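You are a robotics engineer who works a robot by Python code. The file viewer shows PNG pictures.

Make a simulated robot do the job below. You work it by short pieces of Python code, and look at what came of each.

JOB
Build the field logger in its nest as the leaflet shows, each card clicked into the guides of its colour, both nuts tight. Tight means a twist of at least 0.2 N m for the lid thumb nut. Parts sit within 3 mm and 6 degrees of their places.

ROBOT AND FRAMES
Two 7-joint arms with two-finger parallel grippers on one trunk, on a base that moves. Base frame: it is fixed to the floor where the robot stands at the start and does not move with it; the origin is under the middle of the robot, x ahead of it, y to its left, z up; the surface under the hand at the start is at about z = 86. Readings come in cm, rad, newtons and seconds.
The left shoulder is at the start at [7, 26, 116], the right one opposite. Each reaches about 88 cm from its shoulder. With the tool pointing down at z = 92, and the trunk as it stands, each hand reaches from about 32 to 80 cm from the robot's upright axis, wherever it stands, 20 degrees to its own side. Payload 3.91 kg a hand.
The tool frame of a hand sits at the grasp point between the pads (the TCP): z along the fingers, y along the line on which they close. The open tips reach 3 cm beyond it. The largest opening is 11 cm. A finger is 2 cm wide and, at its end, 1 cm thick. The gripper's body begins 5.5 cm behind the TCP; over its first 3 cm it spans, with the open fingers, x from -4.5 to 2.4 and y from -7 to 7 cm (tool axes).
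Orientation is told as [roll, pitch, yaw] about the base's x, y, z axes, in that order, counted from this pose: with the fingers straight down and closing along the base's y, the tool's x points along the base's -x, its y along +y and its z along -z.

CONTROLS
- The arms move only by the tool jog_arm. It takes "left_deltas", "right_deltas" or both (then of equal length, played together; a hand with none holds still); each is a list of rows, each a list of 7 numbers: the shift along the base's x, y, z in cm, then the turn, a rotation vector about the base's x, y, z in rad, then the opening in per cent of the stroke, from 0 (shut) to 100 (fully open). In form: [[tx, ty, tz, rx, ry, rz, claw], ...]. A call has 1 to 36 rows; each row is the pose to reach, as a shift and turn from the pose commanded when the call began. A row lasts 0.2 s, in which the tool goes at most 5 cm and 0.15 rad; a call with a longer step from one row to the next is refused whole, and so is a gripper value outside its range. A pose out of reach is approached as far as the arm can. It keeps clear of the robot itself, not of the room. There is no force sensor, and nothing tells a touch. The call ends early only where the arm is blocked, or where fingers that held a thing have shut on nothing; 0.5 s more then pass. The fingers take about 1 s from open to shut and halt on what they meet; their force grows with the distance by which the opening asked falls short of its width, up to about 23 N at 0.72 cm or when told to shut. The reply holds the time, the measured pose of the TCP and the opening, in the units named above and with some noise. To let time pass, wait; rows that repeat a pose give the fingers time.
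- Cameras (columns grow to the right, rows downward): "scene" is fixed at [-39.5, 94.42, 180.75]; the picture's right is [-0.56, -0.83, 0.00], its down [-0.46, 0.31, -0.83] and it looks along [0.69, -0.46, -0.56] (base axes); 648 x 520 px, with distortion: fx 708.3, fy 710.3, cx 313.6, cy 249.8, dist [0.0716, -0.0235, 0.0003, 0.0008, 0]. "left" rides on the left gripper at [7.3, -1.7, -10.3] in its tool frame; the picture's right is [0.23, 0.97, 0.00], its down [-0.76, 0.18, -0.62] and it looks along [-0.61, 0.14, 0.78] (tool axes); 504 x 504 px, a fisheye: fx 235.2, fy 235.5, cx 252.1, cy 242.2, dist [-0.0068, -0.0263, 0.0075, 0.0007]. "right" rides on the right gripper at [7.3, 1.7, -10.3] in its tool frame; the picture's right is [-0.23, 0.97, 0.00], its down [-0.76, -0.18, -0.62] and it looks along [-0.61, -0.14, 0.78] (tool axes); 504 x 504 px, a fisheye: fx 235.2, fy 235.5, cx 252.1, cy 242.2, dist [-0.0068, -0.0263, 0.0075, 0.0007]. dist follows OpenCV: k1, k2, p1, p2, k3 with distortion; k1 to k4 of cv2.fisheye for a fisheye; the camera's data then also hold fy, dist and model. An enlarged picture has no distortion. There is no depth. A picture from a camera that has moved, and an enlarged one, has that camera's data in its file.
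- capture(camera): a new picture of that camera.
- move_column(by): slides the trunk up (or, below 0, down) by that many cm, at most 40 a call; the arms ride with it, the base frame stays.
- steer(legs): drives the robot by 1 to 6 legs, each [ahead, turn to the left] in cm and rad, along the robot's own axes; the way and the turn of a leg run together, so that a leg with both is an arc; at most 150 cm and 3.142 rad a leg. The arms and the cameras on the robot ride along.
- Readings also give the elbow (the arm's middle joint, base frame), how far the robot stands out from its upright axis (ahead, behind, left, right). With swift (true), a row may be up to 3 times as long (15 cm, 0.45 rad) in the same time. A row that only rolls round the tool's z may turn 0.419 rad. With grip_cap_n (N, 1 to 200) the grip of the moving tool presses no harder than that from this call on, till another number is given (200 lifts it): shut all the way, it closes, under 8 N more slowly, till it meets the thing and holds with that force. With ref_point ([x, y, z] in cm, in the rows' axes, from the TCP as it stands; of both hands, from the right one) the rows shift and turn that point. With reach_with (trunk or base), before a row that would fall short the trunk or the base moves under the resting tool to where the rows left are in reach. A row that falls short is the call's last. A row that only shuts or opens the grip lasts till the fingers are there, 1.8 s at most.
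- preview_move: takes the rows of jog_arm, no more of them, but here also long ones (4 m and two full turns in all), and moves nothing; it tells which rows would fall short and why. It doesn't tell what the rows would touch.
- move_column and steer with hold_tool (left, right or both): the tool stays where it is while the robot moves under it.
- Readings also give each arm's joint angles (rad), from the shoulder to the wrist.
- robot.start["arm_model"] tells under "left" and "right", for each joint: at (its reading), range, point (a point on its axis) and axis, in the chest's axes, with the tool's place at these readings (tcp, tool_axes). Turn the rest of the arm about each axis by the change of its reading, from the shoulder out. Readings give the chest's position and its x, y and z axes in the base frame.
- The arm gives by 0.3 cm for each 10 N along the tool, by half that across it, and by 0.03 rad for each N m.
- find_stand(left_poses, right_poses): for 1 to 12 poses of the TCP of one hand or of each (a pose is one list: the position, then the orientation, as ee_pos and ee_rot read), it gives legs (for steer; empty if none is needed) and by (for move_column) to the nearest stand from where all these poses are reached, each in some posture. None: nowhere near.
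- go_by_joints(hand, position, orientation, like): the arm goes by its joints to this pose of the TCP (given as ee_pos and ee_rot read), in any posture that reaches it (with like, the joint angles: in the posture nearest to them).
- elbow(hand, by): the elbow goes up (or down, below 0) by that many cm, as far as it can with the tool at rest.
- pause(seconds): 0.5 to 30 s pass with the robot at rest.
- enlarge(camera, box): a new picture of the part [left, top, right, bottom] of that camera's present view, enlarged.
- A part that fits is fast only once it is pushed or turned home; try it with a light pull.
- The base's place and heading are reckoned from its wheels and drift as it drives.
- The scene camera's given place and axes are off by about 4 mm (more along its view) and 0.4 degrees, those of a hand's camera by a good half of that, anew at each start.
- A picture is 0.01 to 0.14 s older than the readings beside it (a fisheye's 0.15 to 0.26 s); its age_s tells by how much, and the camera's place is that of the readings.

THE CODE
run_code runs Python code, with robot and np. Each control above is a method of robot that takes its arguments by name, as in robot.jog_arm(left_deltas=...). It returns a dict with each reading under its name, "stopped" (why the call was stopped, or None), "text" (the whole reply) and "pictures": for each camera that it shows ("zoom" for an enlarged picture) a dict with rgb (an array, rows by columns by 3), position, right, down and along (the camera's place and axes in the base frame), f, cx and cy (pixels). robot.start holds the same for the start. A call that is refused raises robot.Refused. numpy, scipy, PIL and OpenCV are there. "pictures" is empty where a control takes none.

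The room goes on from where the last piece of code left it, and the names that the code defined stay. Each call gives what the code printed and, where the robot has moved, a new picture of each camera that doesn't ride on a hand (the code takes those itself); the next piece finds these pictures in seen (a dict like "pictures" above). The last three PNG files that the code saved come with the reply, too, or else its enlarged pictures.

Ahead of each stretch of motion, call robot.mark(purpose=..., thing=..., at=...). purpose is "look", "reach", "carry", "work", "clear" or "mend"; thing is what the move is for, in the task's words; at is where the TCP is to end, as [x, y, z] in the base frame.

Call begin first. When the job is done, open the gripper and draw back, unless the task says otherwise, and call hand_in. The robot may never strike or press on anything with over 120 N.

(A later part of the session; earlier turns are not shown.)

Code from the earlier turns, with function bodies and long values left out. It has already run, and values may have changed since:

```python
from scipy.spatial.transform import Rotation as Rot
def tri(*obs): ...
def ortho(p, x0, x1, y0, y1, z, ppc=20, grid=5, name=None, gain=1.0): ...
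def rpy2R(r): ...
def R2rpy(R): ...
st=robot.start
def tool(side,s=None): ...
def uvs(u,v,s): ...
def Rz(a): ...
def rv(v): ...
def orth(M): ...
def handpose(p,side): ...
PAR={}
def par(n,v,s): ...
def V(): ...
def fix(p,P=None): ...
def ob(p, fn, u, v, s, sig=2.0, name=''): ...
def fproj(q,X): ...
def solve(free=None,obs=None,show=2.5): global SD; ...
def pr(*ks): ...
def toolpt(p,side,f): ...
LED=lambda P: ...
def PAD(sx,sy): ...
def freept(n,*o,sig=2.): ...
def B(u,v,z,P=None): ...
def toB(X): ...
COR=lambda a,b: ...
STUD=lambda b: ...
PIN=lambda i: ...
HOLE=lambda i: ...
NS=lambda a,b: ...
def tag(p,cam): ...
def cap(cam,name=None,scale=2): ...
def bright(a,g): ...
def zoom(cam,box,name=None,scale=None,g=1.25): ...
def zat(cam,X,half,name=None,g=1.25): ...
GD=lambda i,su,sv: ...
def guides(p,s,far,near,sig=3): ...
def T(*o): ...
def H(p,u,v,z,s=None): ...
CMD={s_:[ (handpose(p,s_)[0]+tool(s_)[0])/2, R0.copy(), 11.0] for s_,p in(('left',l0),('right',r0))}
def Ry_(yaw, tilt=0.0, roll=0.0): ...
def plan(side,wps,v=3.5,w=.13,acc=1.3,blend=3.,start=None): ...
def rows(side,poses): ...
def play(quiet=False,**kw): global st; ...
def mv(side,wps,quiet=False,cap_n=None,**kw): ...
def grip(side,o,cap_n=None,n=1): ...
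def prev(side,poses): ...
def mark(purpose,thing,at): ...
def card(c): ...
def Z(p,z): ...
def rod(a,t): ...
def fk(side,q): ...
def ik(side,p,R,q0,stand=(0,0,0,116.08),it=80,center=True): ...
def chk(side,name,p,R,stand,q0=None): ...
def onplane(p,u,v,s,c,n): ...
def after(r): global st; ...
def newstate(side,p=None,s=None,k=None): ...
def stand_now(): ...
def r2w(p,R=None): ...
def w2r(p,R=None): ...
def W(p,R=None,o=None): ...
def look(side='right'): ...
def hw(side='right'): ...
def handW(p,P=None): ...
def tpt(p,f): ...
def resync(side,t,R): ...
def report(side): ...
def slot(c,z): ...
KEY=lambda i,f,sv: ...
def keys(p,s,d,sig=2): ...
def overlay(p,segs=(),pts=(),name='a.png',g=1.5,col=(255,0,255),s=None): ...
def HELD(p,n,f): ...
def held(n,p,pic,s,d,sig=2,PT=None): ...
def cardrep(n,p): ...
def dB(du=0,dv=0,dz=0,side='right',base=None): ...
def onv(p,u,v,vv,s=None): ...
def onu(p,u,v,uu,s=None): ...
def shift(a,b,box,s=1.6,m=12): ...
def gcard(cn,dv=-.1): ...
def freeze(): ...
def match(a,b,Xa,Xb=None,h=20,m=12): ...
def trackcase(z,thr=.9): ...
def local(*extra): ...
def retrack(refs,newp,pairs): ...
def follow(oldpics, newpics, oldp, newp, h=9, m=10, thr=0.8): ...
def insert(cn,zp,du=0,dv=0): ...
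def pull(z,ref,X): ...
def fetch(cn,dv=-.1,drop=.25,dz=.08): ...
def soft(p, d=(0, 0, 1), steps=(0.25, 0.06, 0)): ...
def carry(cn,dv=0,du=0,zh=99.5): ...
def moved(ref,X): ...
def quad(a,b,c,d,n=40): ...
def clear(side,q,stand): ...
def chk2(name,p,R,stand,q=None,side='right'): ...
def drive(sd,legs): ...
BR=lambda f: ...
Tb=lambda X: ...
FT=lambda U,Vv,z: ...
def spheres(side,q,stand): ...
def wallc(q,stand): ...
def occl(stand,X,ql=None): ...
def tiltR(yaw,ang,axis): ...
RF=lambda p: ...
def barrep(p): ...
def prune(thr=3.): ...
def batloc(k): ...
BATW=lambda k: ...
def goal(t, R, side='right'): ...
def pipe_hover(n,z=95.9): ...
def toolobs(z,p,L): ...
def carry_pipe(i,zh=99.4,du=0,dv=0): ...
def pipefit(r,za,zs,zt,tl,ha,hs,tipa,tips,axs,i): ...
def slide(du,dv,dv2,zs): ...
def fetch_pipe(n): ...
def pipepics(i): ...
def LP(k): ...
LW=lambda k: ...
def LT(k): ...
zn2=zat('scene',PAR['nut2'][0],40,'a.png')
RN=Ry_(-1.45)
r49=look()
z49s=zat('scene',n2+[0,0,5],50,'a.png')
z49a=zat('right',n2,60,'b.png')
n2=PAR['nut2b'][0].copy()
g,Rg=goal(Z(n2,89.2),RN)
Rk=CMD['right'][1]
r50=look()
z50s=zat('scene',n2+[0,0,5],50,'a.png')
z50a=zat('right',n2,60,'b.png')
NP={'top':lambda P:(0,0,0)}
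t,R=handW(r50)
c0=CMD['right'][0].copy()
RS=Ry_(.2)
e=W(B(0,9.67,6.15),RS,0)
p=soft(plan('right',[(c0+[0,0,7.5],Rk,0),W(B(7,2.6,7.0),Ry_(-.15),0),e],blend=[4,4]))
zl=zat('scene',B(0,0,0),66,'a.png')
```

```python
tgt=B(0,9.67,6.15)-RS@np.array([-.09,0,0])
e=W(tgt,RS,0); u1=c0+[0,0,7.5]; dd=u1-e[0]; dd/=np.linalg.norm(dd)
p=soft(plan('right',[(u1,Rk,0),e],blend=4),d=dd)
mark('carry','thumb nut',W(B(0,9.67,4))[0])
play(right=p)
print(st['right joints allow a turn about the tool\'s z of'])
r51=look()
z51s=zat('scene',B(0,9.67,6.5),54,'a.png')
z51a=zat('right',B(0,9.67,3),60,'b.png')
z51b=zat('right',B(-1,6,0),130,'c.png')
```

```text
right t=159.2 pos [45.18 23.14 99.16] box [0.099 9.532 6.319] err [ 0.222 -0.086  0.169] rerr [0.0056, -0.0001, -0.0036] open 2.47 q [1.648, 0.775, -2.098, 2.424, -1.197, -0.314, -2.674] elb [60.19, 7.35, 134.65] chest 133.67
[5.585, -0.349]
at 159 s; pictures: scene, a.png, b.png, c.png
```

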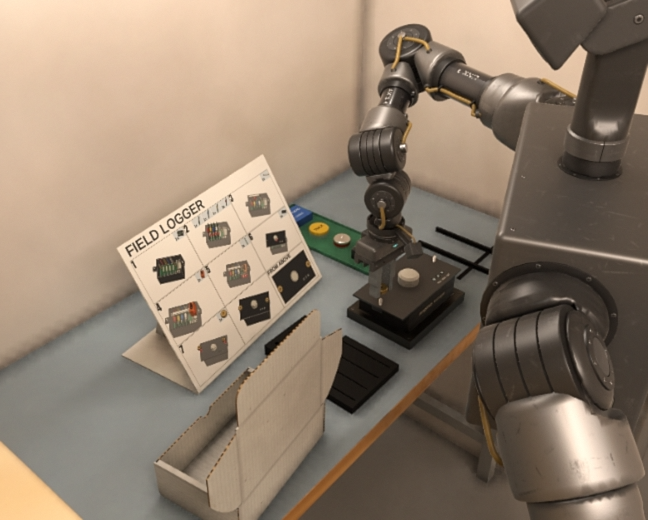

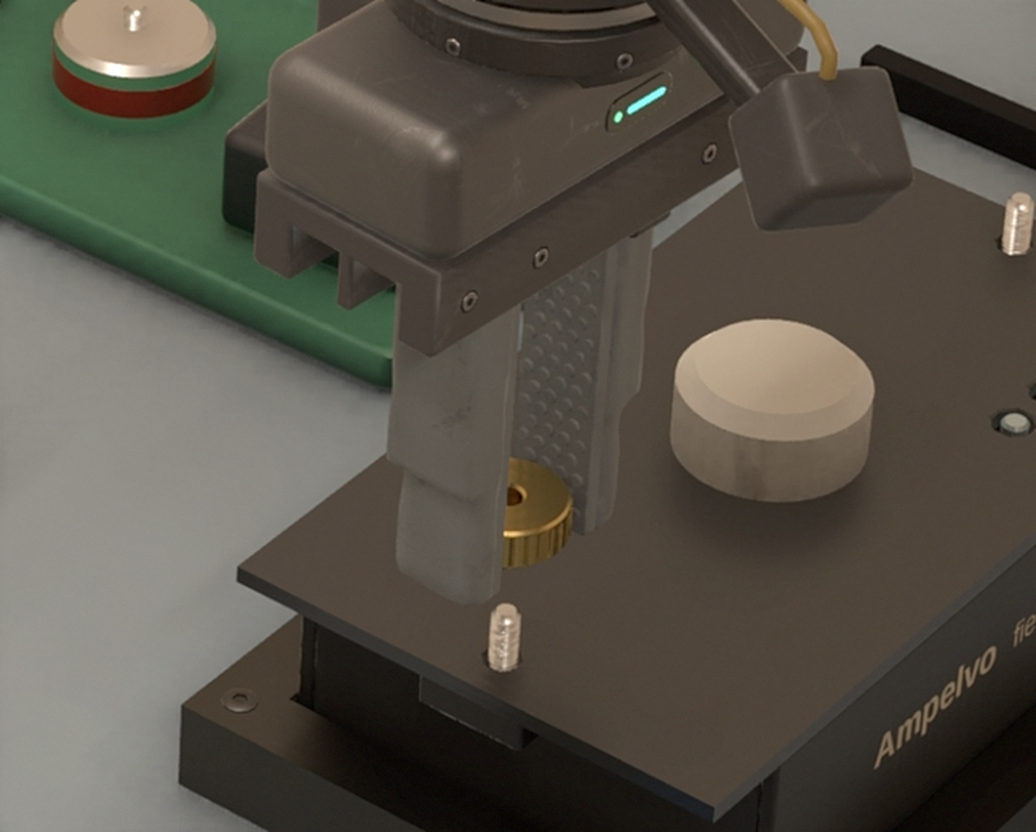

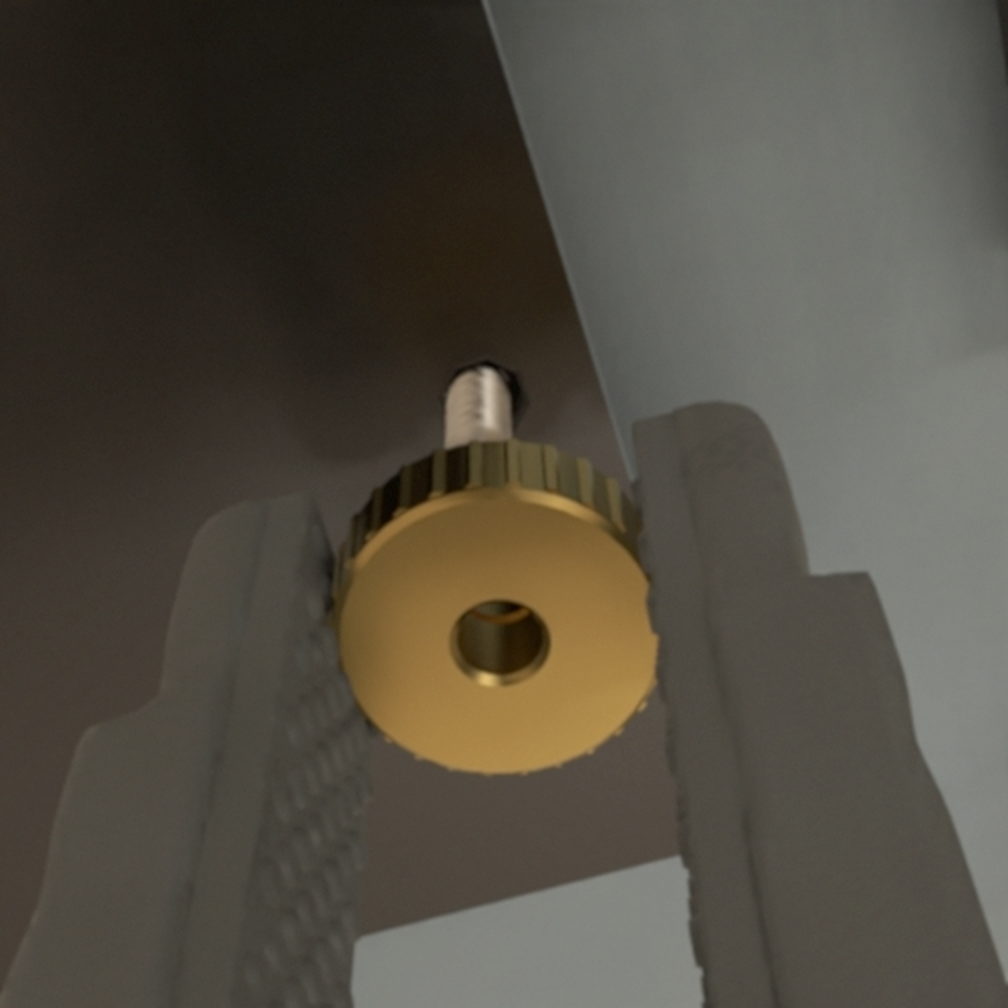

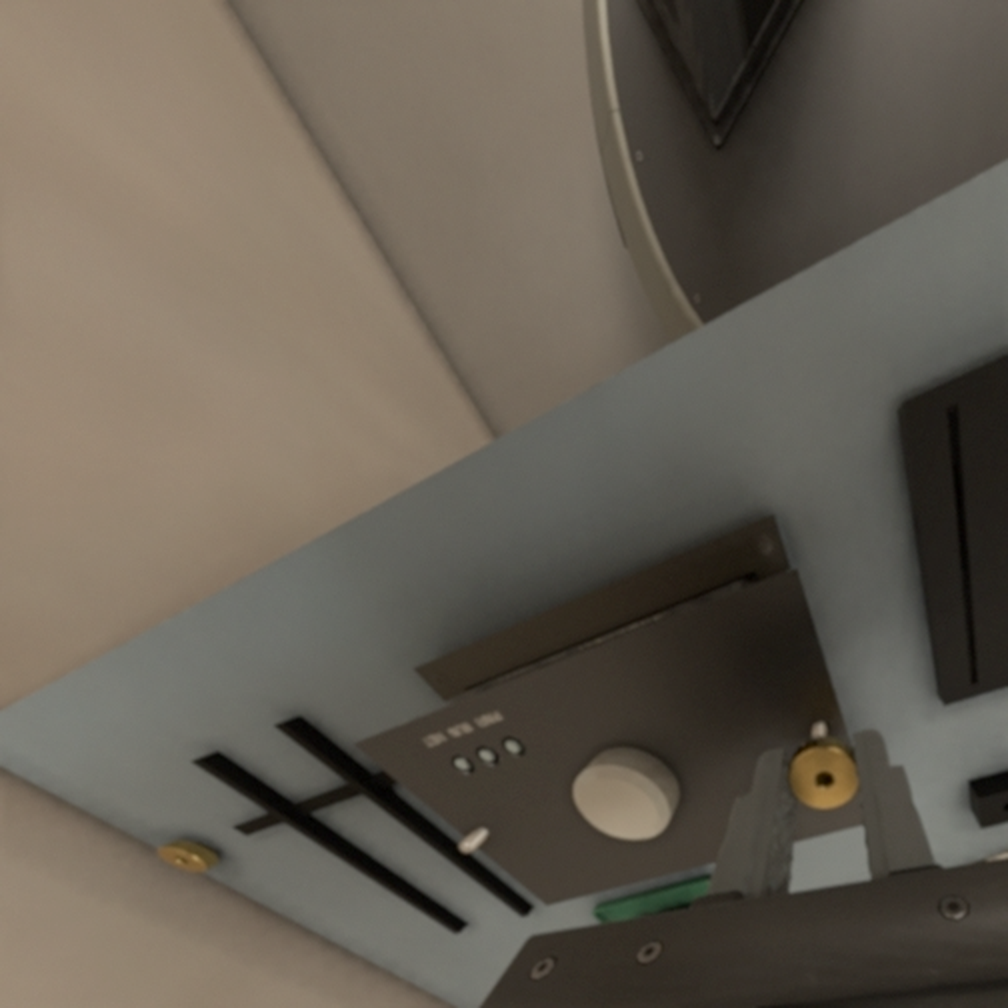

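```python
freeze()
par('lid2',[*B(-.04,.05,.4),PAR['box'][0][3]],[.1,.1,.03,.01])
L2=lambda k:(lambda P,f=LP(k):P['lid2'][:3]+Rz(P['lid2'][3])@np.array(f(P)))
for k,uv in dict(NL=(476,704),FL=(85,506),NR=(935,307),FR=(560,143),h0=(721,385),h1=(752,360),h2=(783,335)).items(): ob(zl,L2(k),*uv,1.6,1.5,k)
ob(zl,STUD(1),305,540,1.6,1.2,'sL'); ob(zl,STUD(-1),727,202,1.6,1.2,'sR')
ob(z51s,STUD(1),506,610,1.6,1.2,'sL'); ob(z51s,STUD(-1),1020,199,1.6,1.5,'sR')
for k,uv in dict(NL=(716,806),FL=(237,568)).items(): ob(z51s,L2(k),*uv,1.6,1.5,k)
toolobs(z51s,r51,[None,(710,153),(542,257),(470,301),(618,117)])
PAR['hn2'][1]=PAR['hn2'][0].copy(); PAR['hn2'][2]=np.array([.05,.03,.06,1e-3,1e-3,1e-3])
held('hn2',r51,z51s,1.6,dict(top=(511,494)),PT=NP,sig=1.5)
held('hn2',r51,z51a,2,dict(top=(500,642)),PT=NP)
for k,uv in dict(NL=(796,569),NR=(358,742),FR=(547,902),h0=(513,747),h1=(487,756),h2=(462,764)).items(): ob(z51b,L2(k),*uv,2,2,k)
ob(z51a,L2('hL'),484,394,2,4,'hL')
local('hn2','lid2'); pr('hn2','lid2')
t,R=handW(r51); print('hand',toB(t),Rot.from_matrix(R@RS.T).as_rotvec().round(4).tolist()); print('nut top',toB(HELD(r51,'hn2',NP['top'])(V())))
overlay(z51a,segs=[[B(0,9.67+s,.4),B(0,9.67+s,1.6)] for s in(-.31,.31)],pts=[B(-.31,9.67,.4)],name='a.png')
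overlay(z51s,segs=[[B(0,9.67,.4),B(0,9.67,4.5)]],name='b.png');
```

```text
rms 0.8626996125821011
  big scene None FL [ 2.571 -0.46 ]
case moved [ 0.028  0.046 -0.003] -0.001
hn2 [-0.0538, -0.0021, 1.7654, -0.0, -0.0, 0.0] +- [0.0288, 0.0155, 0.0402, 0.001, 0.001, 0.001]
lid2 [47.2692, 13.2586, 93.2262, 0.2802] +- [0.0274, 0.0269, 0.0256, 0.0013]
hand [0.057 9.741 6.317] [0.0056, 0.0008, -0.0038]
nut top [0.112 9.744 4.551]
at 159 s; pictures: a.png, b.png
```

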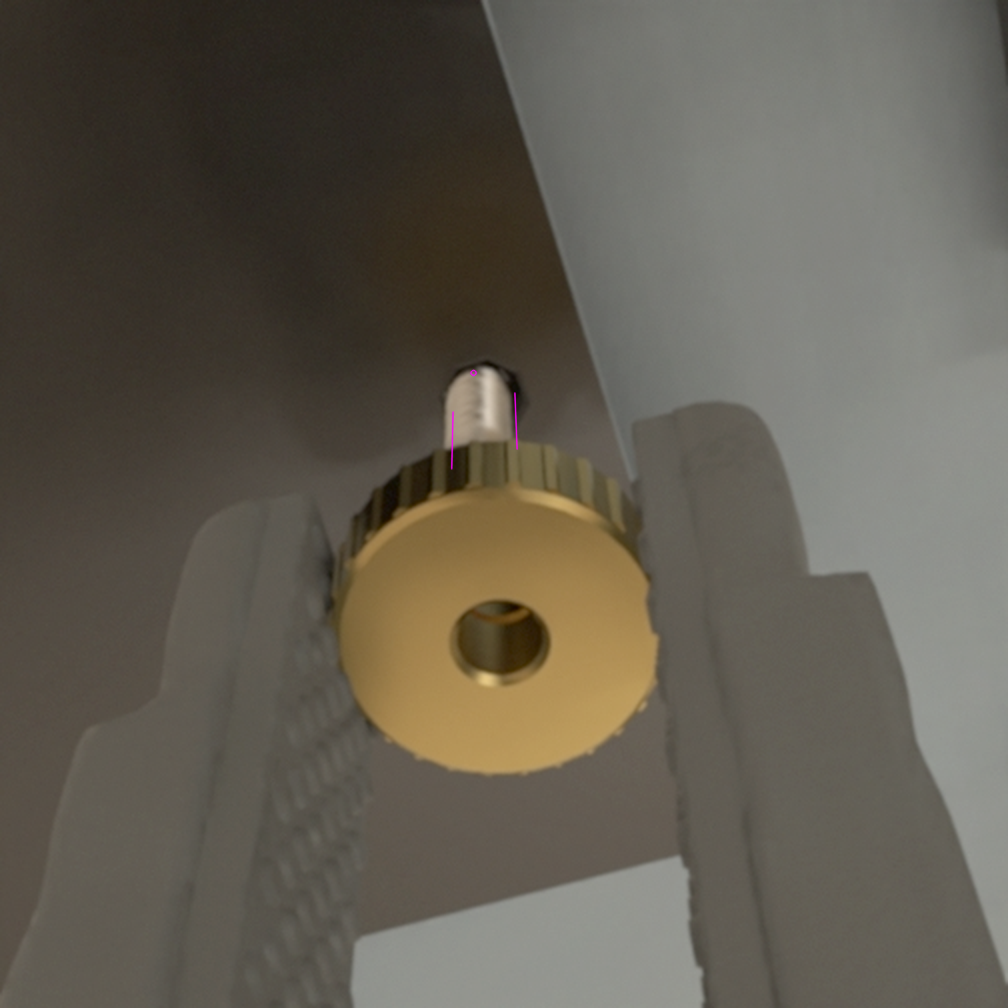

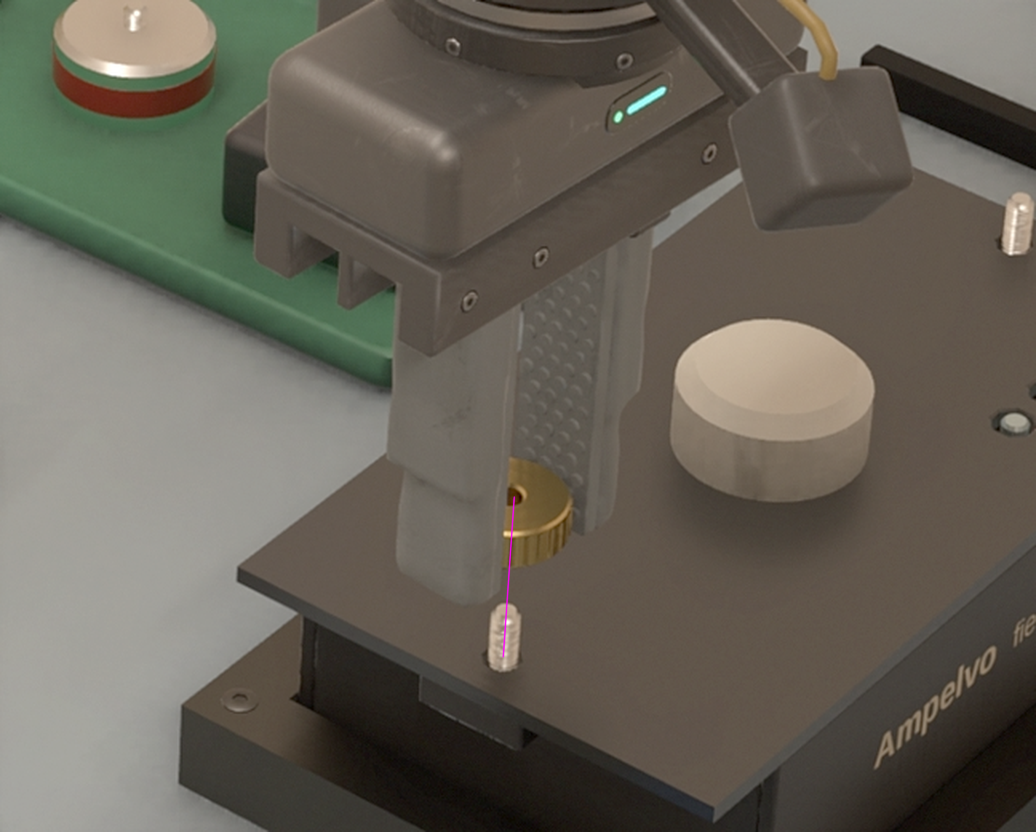

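```python
t,R=handW(r51)
CMD['right'][1]=w2r(t,R)[1]
Rs=w2r(None,RS)[1]
g=dB(-.125,-.10,0)
play(right=[(g+[0,0,-d],Rs,0) for d in(.5,1.1,1.55,1.85,2.0,2.03)])
r52=look()
z52s=zat('scene',B(0,9.67,6.5),54,'a.png')
z52a=zat('right',B(0,9.67,2),45,'b.png')
z52b=zat('right',B(-1,6,0),130,'c.png')
```

```text
right t=160.6 pos [44.9  23.09 96.99] box [-0.182  9.549  4.149] err [ 0.034 -0.005  0.029] rerr [-0.0018, -0.0088, 0.0044] open 2.47 q [1.595, 0.754, -2.135, 2.382, -1.166, -0.38, -2.712] elb [60.32, 8.07, 133.28] chest 133.99
at 161 s; pictures: scene, a.png, b.png, c.png
```

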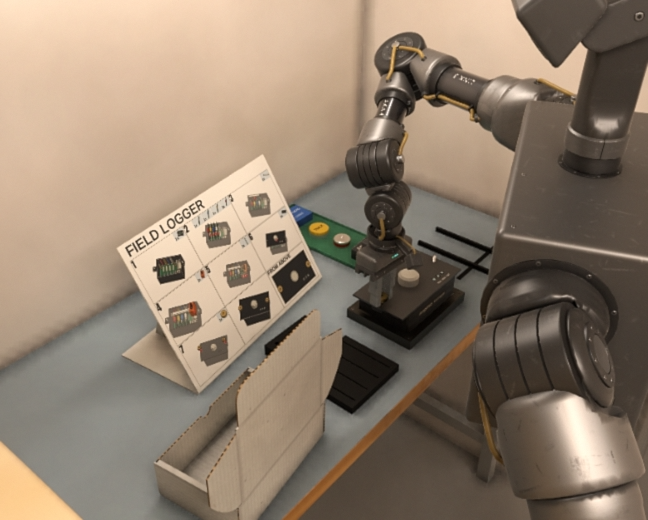

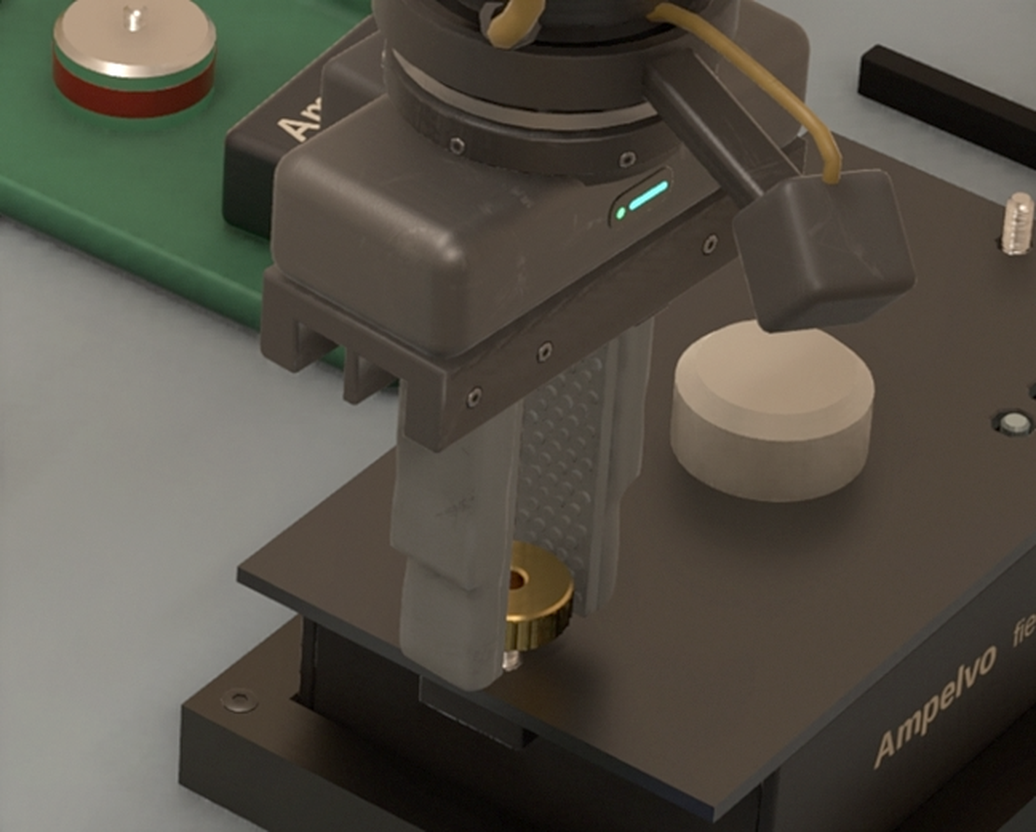

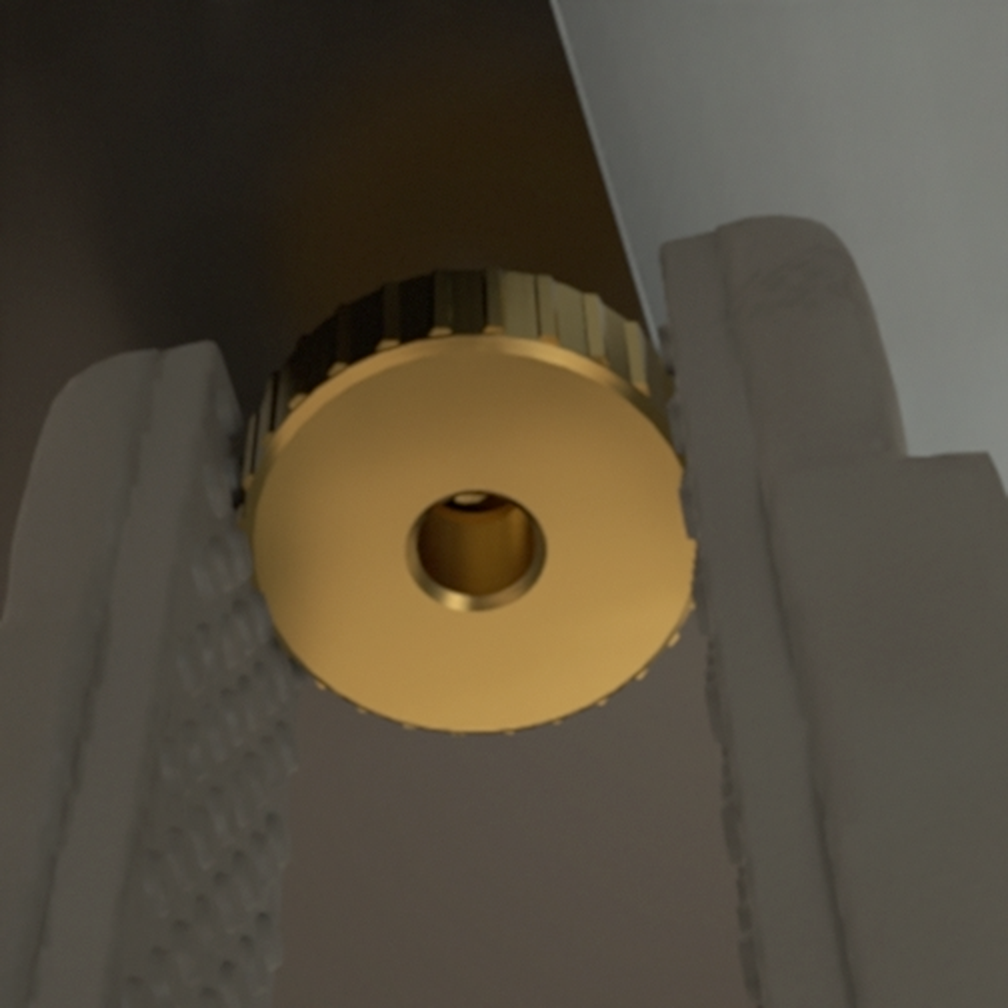

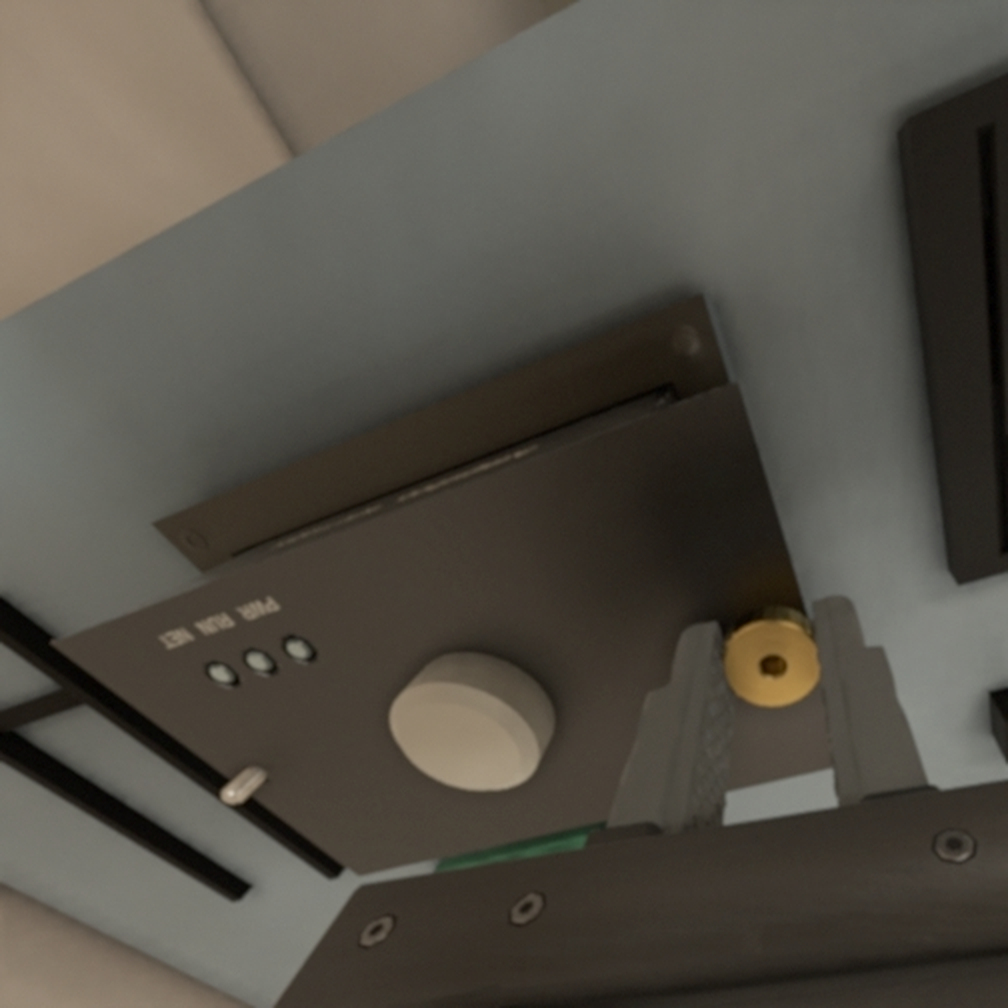

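```python
toolobs(z52s,r52,[None,(710,244),(545,351),(475,398),(621,212)])
held('hn2',r52,z52s,1.6,dict(top=(513,577)),PT=NP,sig=1.5)
held('hn2',r52,z52a,2,dict(top=(476,549)),PT=NP)
for k,uv in dict(NL=(736,383),NR=(52,640),FR=(358,874),h0=(298,649),h1=(260,661),h2=(222,674)).items(): ob(z52b,L2(k),*uv,2,2,k)
local('hn2'); pr('hn2')
t,R=handW(r52); print('hand',toB(t),Rot.from_matrix(R@RS.T).as_rotvec().round(4).tolist()); print('nut top',toB(HELD(r52,'hn2',NP['top'])(V())))
print(st['text'])
```

```text
rms 0.7917669435804231
  big scene None FL [ 2.571 -0.46 ]
case moved [ 0.028  0.046 -0.003] -0.001
hn2 [-0.0372, 0.0042, 1.7405, 0.0, -0.0, -0.0] +- [0.0234, 0.0106, 0.0345, 0.001, 0.001, 0.001]
hand [-0.09   9.673  4.221] [-0.0016, -0.0085, 0.0057]
nut top [-0.039  9.668  2.481]
clock: 160.6
left_ee_pos: [-13.48, 63.11, 68.11]
left_ee_rot: [-0.001, 0.0, 0.666]
left_opening: 11.0
left_joint angles: [-0.602, 0.658, -0.223, 1.737, -0.59, -0.852, 1.061]
left_elbow: [-35.53, 58.19, 107.29]
right_ee_pos: [44.9, 23.09, 96.99]
right_ee_rot: [-0.003, -0.008, 0.212]
right_opening: 2.47
right_joint angles: [1.595, 0.754, -2.135, 2.382, -1.166, -0.38, -2.712]
right_elbow: [60.32, 8.07, 133.28]
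right joints allow a turn about the tool's z of: [5.585, -0.175]
trunk travel left (down, up): [-85.0, 9.0]
robot x, y, heading: [0.68, 24.7, 0.667]
stands out: [44.1, 28.4, 56.4, 57.9]
chest position: [0.8, 24.8, 133.99]
chest axes: [[0.7854, 0.619, -0.0002], [-0.619, 0.7854, 0.0003], [0.0004, -0.0001, 1.0]]
at 161 s; pictures: none, as the robot has not moved
```

```python
CMD['right'][1]=rv([-.002,-.0046,.0024])@Rs
g=dB(.05,0,0)
play(right=[(g+[0,0,-d],Rs,0) for d in(.2,.38,.45)])
r53=look()
z53s=zat('scene',B(0,9.67,6.5),54,'a.png')
z53a=zat('right',B(0,9.67,2),45,'b.png')
z53b=zat('right',B(-1,6,0),130,'c.png')
```

```text
right t=161.5 pos [45.01 23.01 96.86] box [-0.099  9.441  4.019] err [ 0.096 -0.099  0.349] rerr [-0.0041, 0.002, 0.0044] open 2.47 q [1.587, 0.763, -2.131, 2.368, -1.159, -0.37, -2.735] elb [60.26, 7.84, 132.69] chest 133.89
at 161 s; pictures: scene, a.png, b.png, c.png
```

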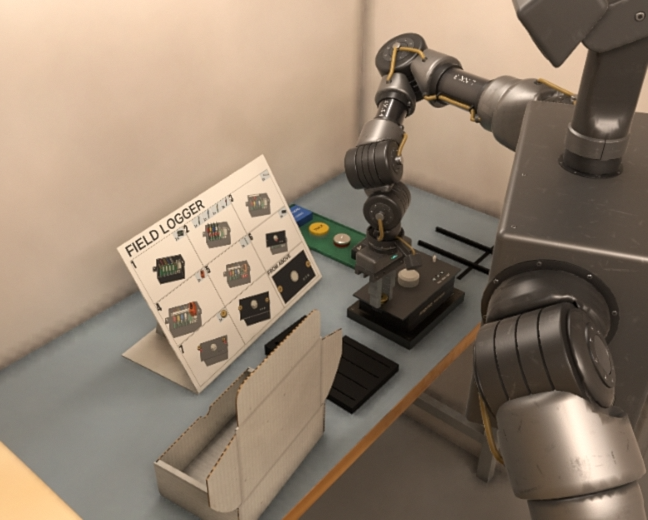

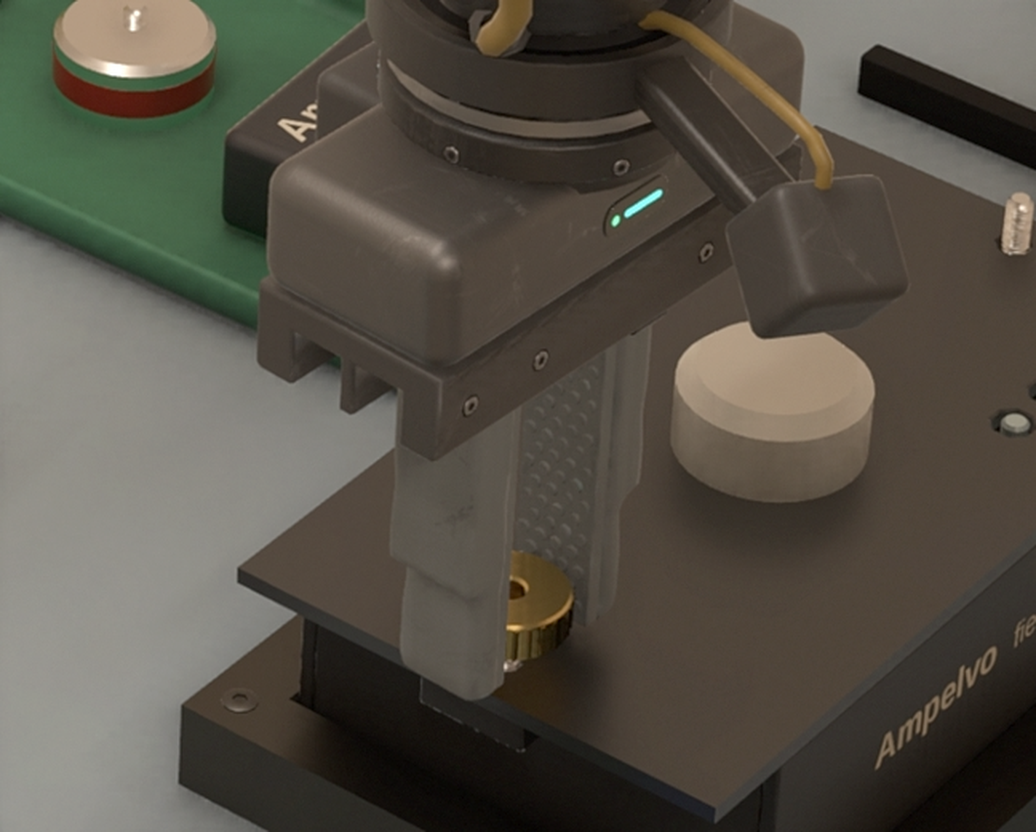

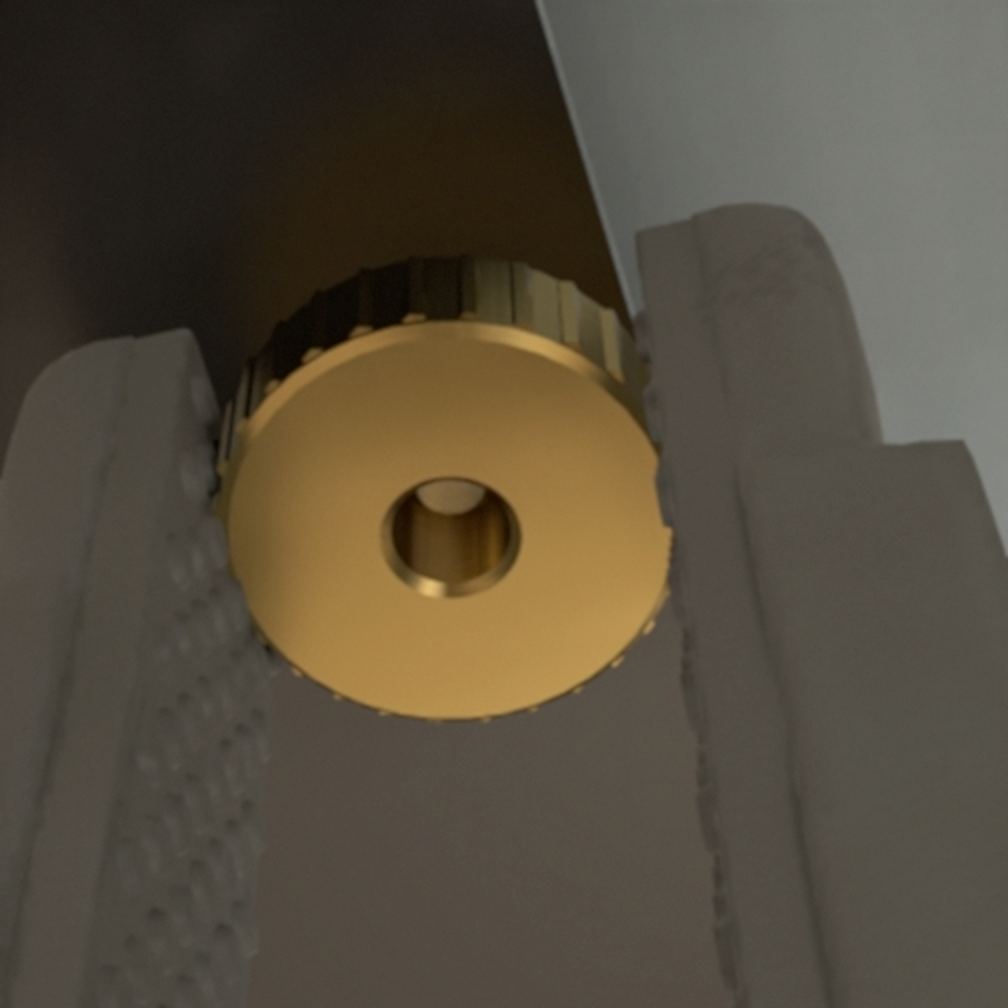

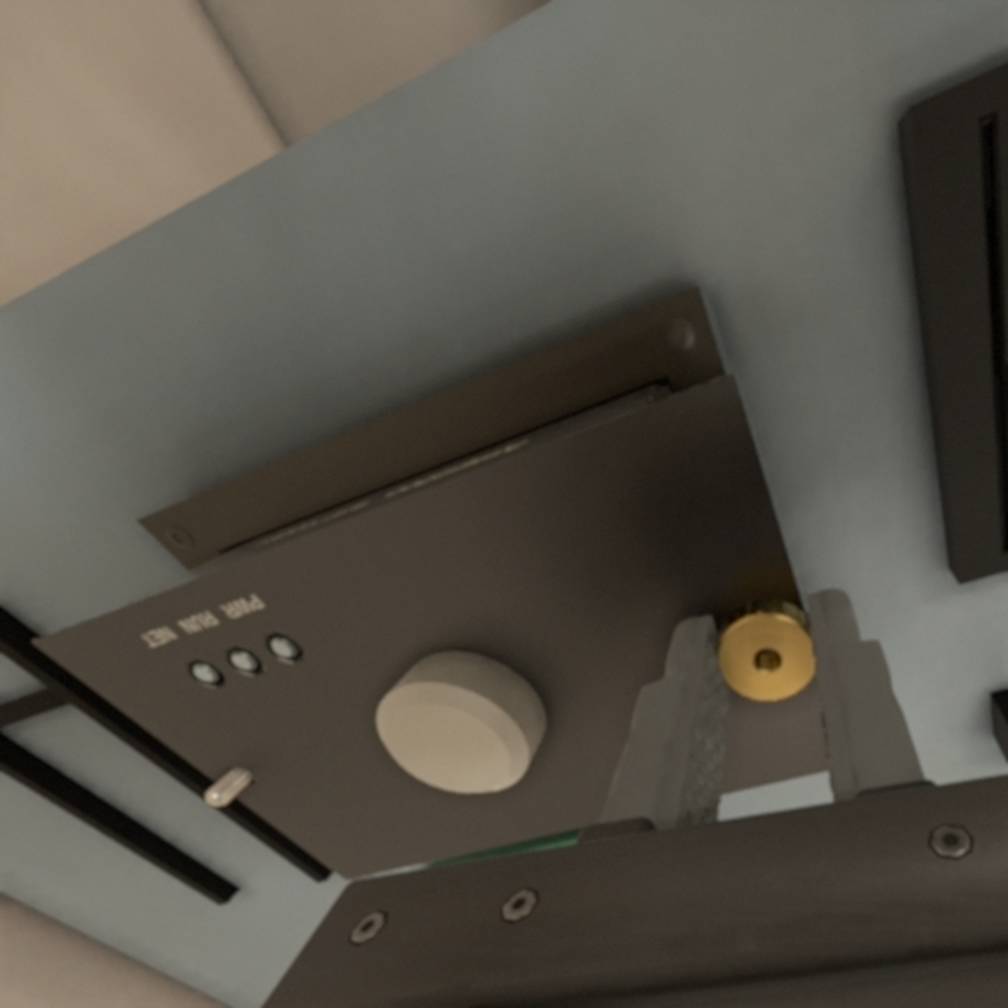

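```python
toolobs(z53s,r53,[None,(706,252),(541,359),(471,406),(616,220)])
held('hn2',r53,z53s,1.6,dict(top=(513,587)),PT=NP,sig=1.5)
held('hn2',r53,z53a,2,dict(top=(451,536)),PT=NP)
for k,uv in dict(NL=(733,375),NR=(31,639),FR=(345,878),h0=(283,647),h1=(243,660),h2=(204,673)).items(): ob(z53b,L2(k),*uv,2,2,k)
local('hn2')
t,R=handW(r53); print('hand',toB(t)); print('nut top',toB(HELD(r53,'hn2',NP['top'])(V())))
NB=[222,143,312,233]
zk0=zoom('right',NB)
def roll(ang,o=0,step=.40):
    # ang<0: clockwise seen from above
    n=int(np.ceil(abs(ang)/step+.8)); w=np.ones(n)
    if n>2: w[0]=.7; w[-1]=.5
    a=np.cumsum(w)/w.sum()*ang
    return [(CMD['right'][0].copy(),Rz(x)@CMD['right'][1],o) for x in a]
mark('work','thumb nut',CMD['right'][0])
play(right=roll(-2.6))
TURN=2.6
r54=look()
z54s=zat('scene',B(0,9.67,6.5),54,'a.png')
z54a=zoom('right',NB,'b.png')
z54b=zat('right',B(0,8,0),130,'c.png')
```

```text
rms 0.7363311577212498
  big scene None FL [ 2.571 -0.46 ]
case moved [ 0.028  0.046 -0.003] -0.001
hand [-0.038  9.615  3.909]
nut top [-0.022  9.614  2.185]
right t=163.4 pos [45.13 23.15 96.78] box [0.056 9.542 3.939] err [0.216 0.041 0.269] rerr [0.0044, -0.001, -0.0006] open 2.46 q [1.6, 0.754, -2.152, 2.372, -1.145, -0.379, -0.122] elb [60.38, 8.11, 133.2] chest 133.8
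at 163 s; pictures: scene, a.png, b.png, c.png
```

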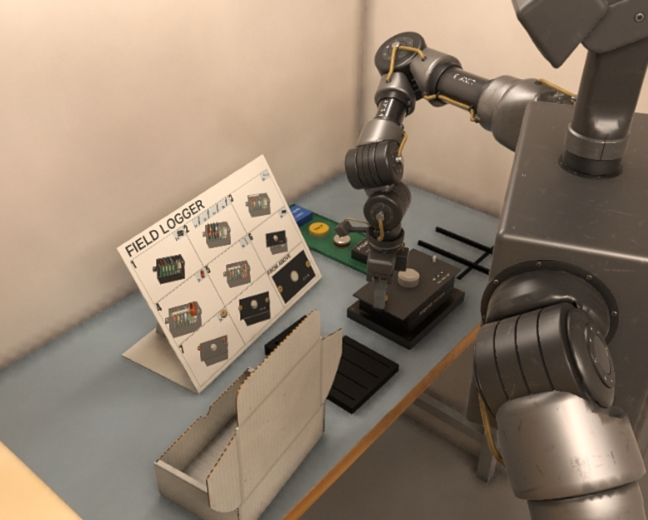

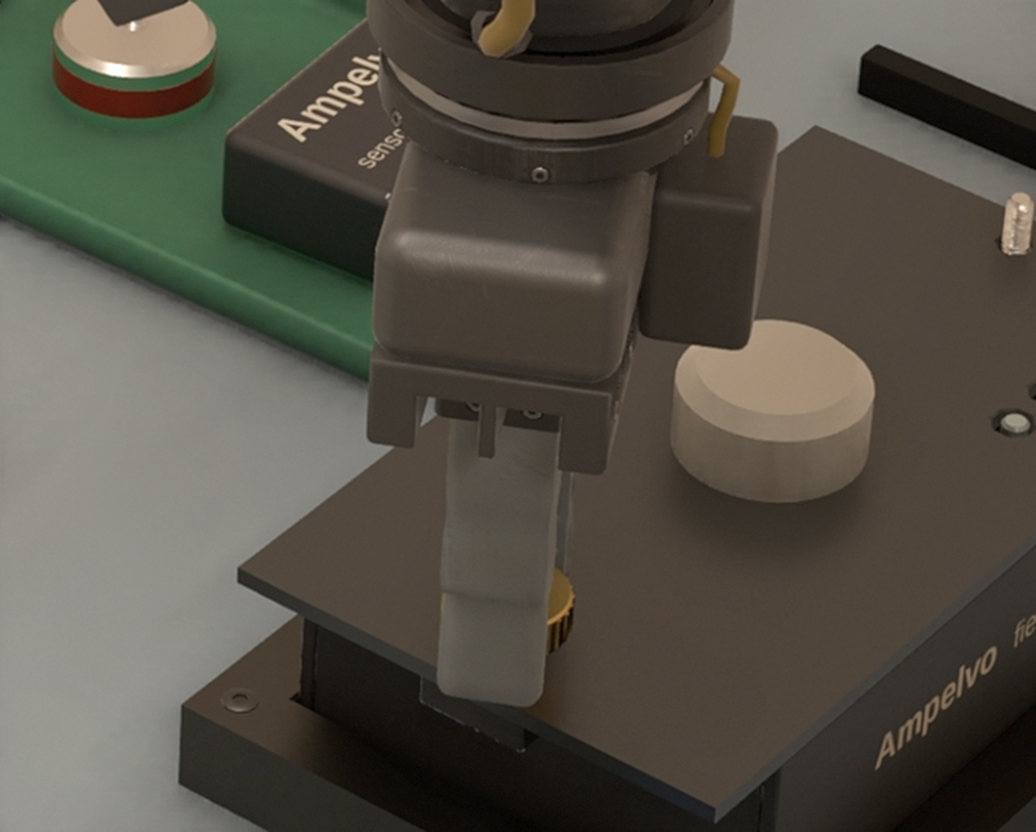

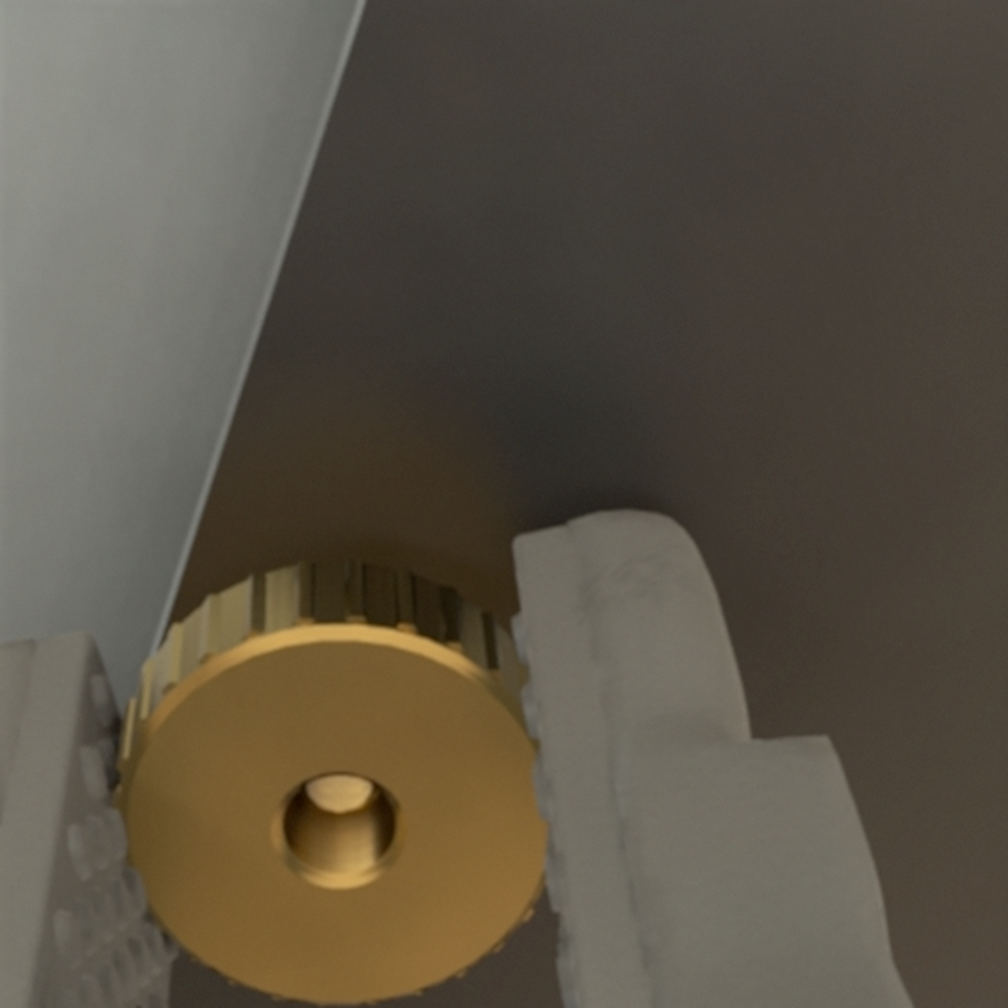

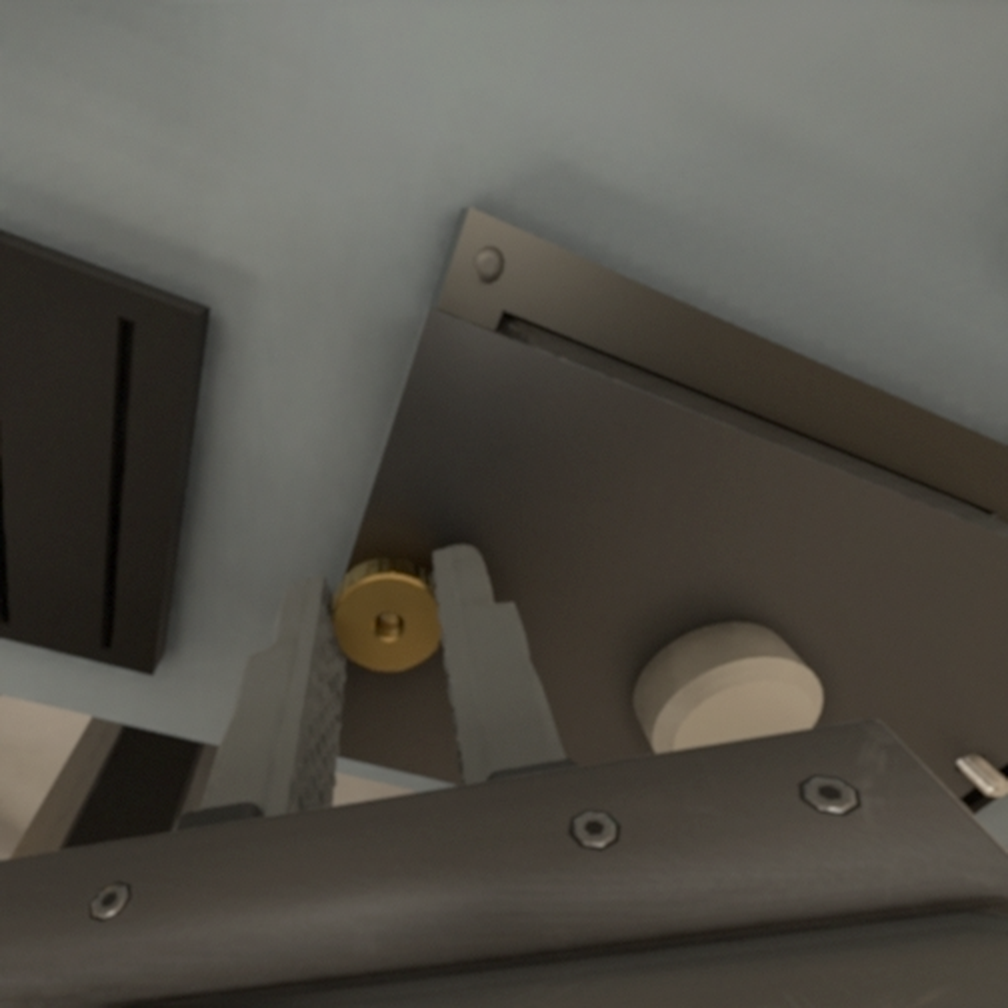

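```python
NB=[210,175,294,259]
zk1=zoom('right',NB,'a.png')
play(right=roll(-2.9))
TURN+=2.9
r55=look()
z55s=zat('scene',B(0,9.67,6.5),54,'b.png')
zk2=zoom('right',NB,'c.png')
z55b=zat('right',B(-1,6,0),130)
print(st['right joints allow a turn about the tool\'s z of'])
```

```text
right t=165.9 pos [45.02 23.05 96.58] box [-0.078  9.477  3.739] err [ 0.106 -0.059  0.069] rerr [-0.0073, -0.0006, -0.0027] open 2.46 q [1.637, 0.733, -2.215, 2.367, -1.094, -0.374, 2.775] elb [60.3, 8.68, 134.09] chest 133.82
[0.175, -5.76]
at 166 s; pictures: scene, a.png, b.png, c.png
```

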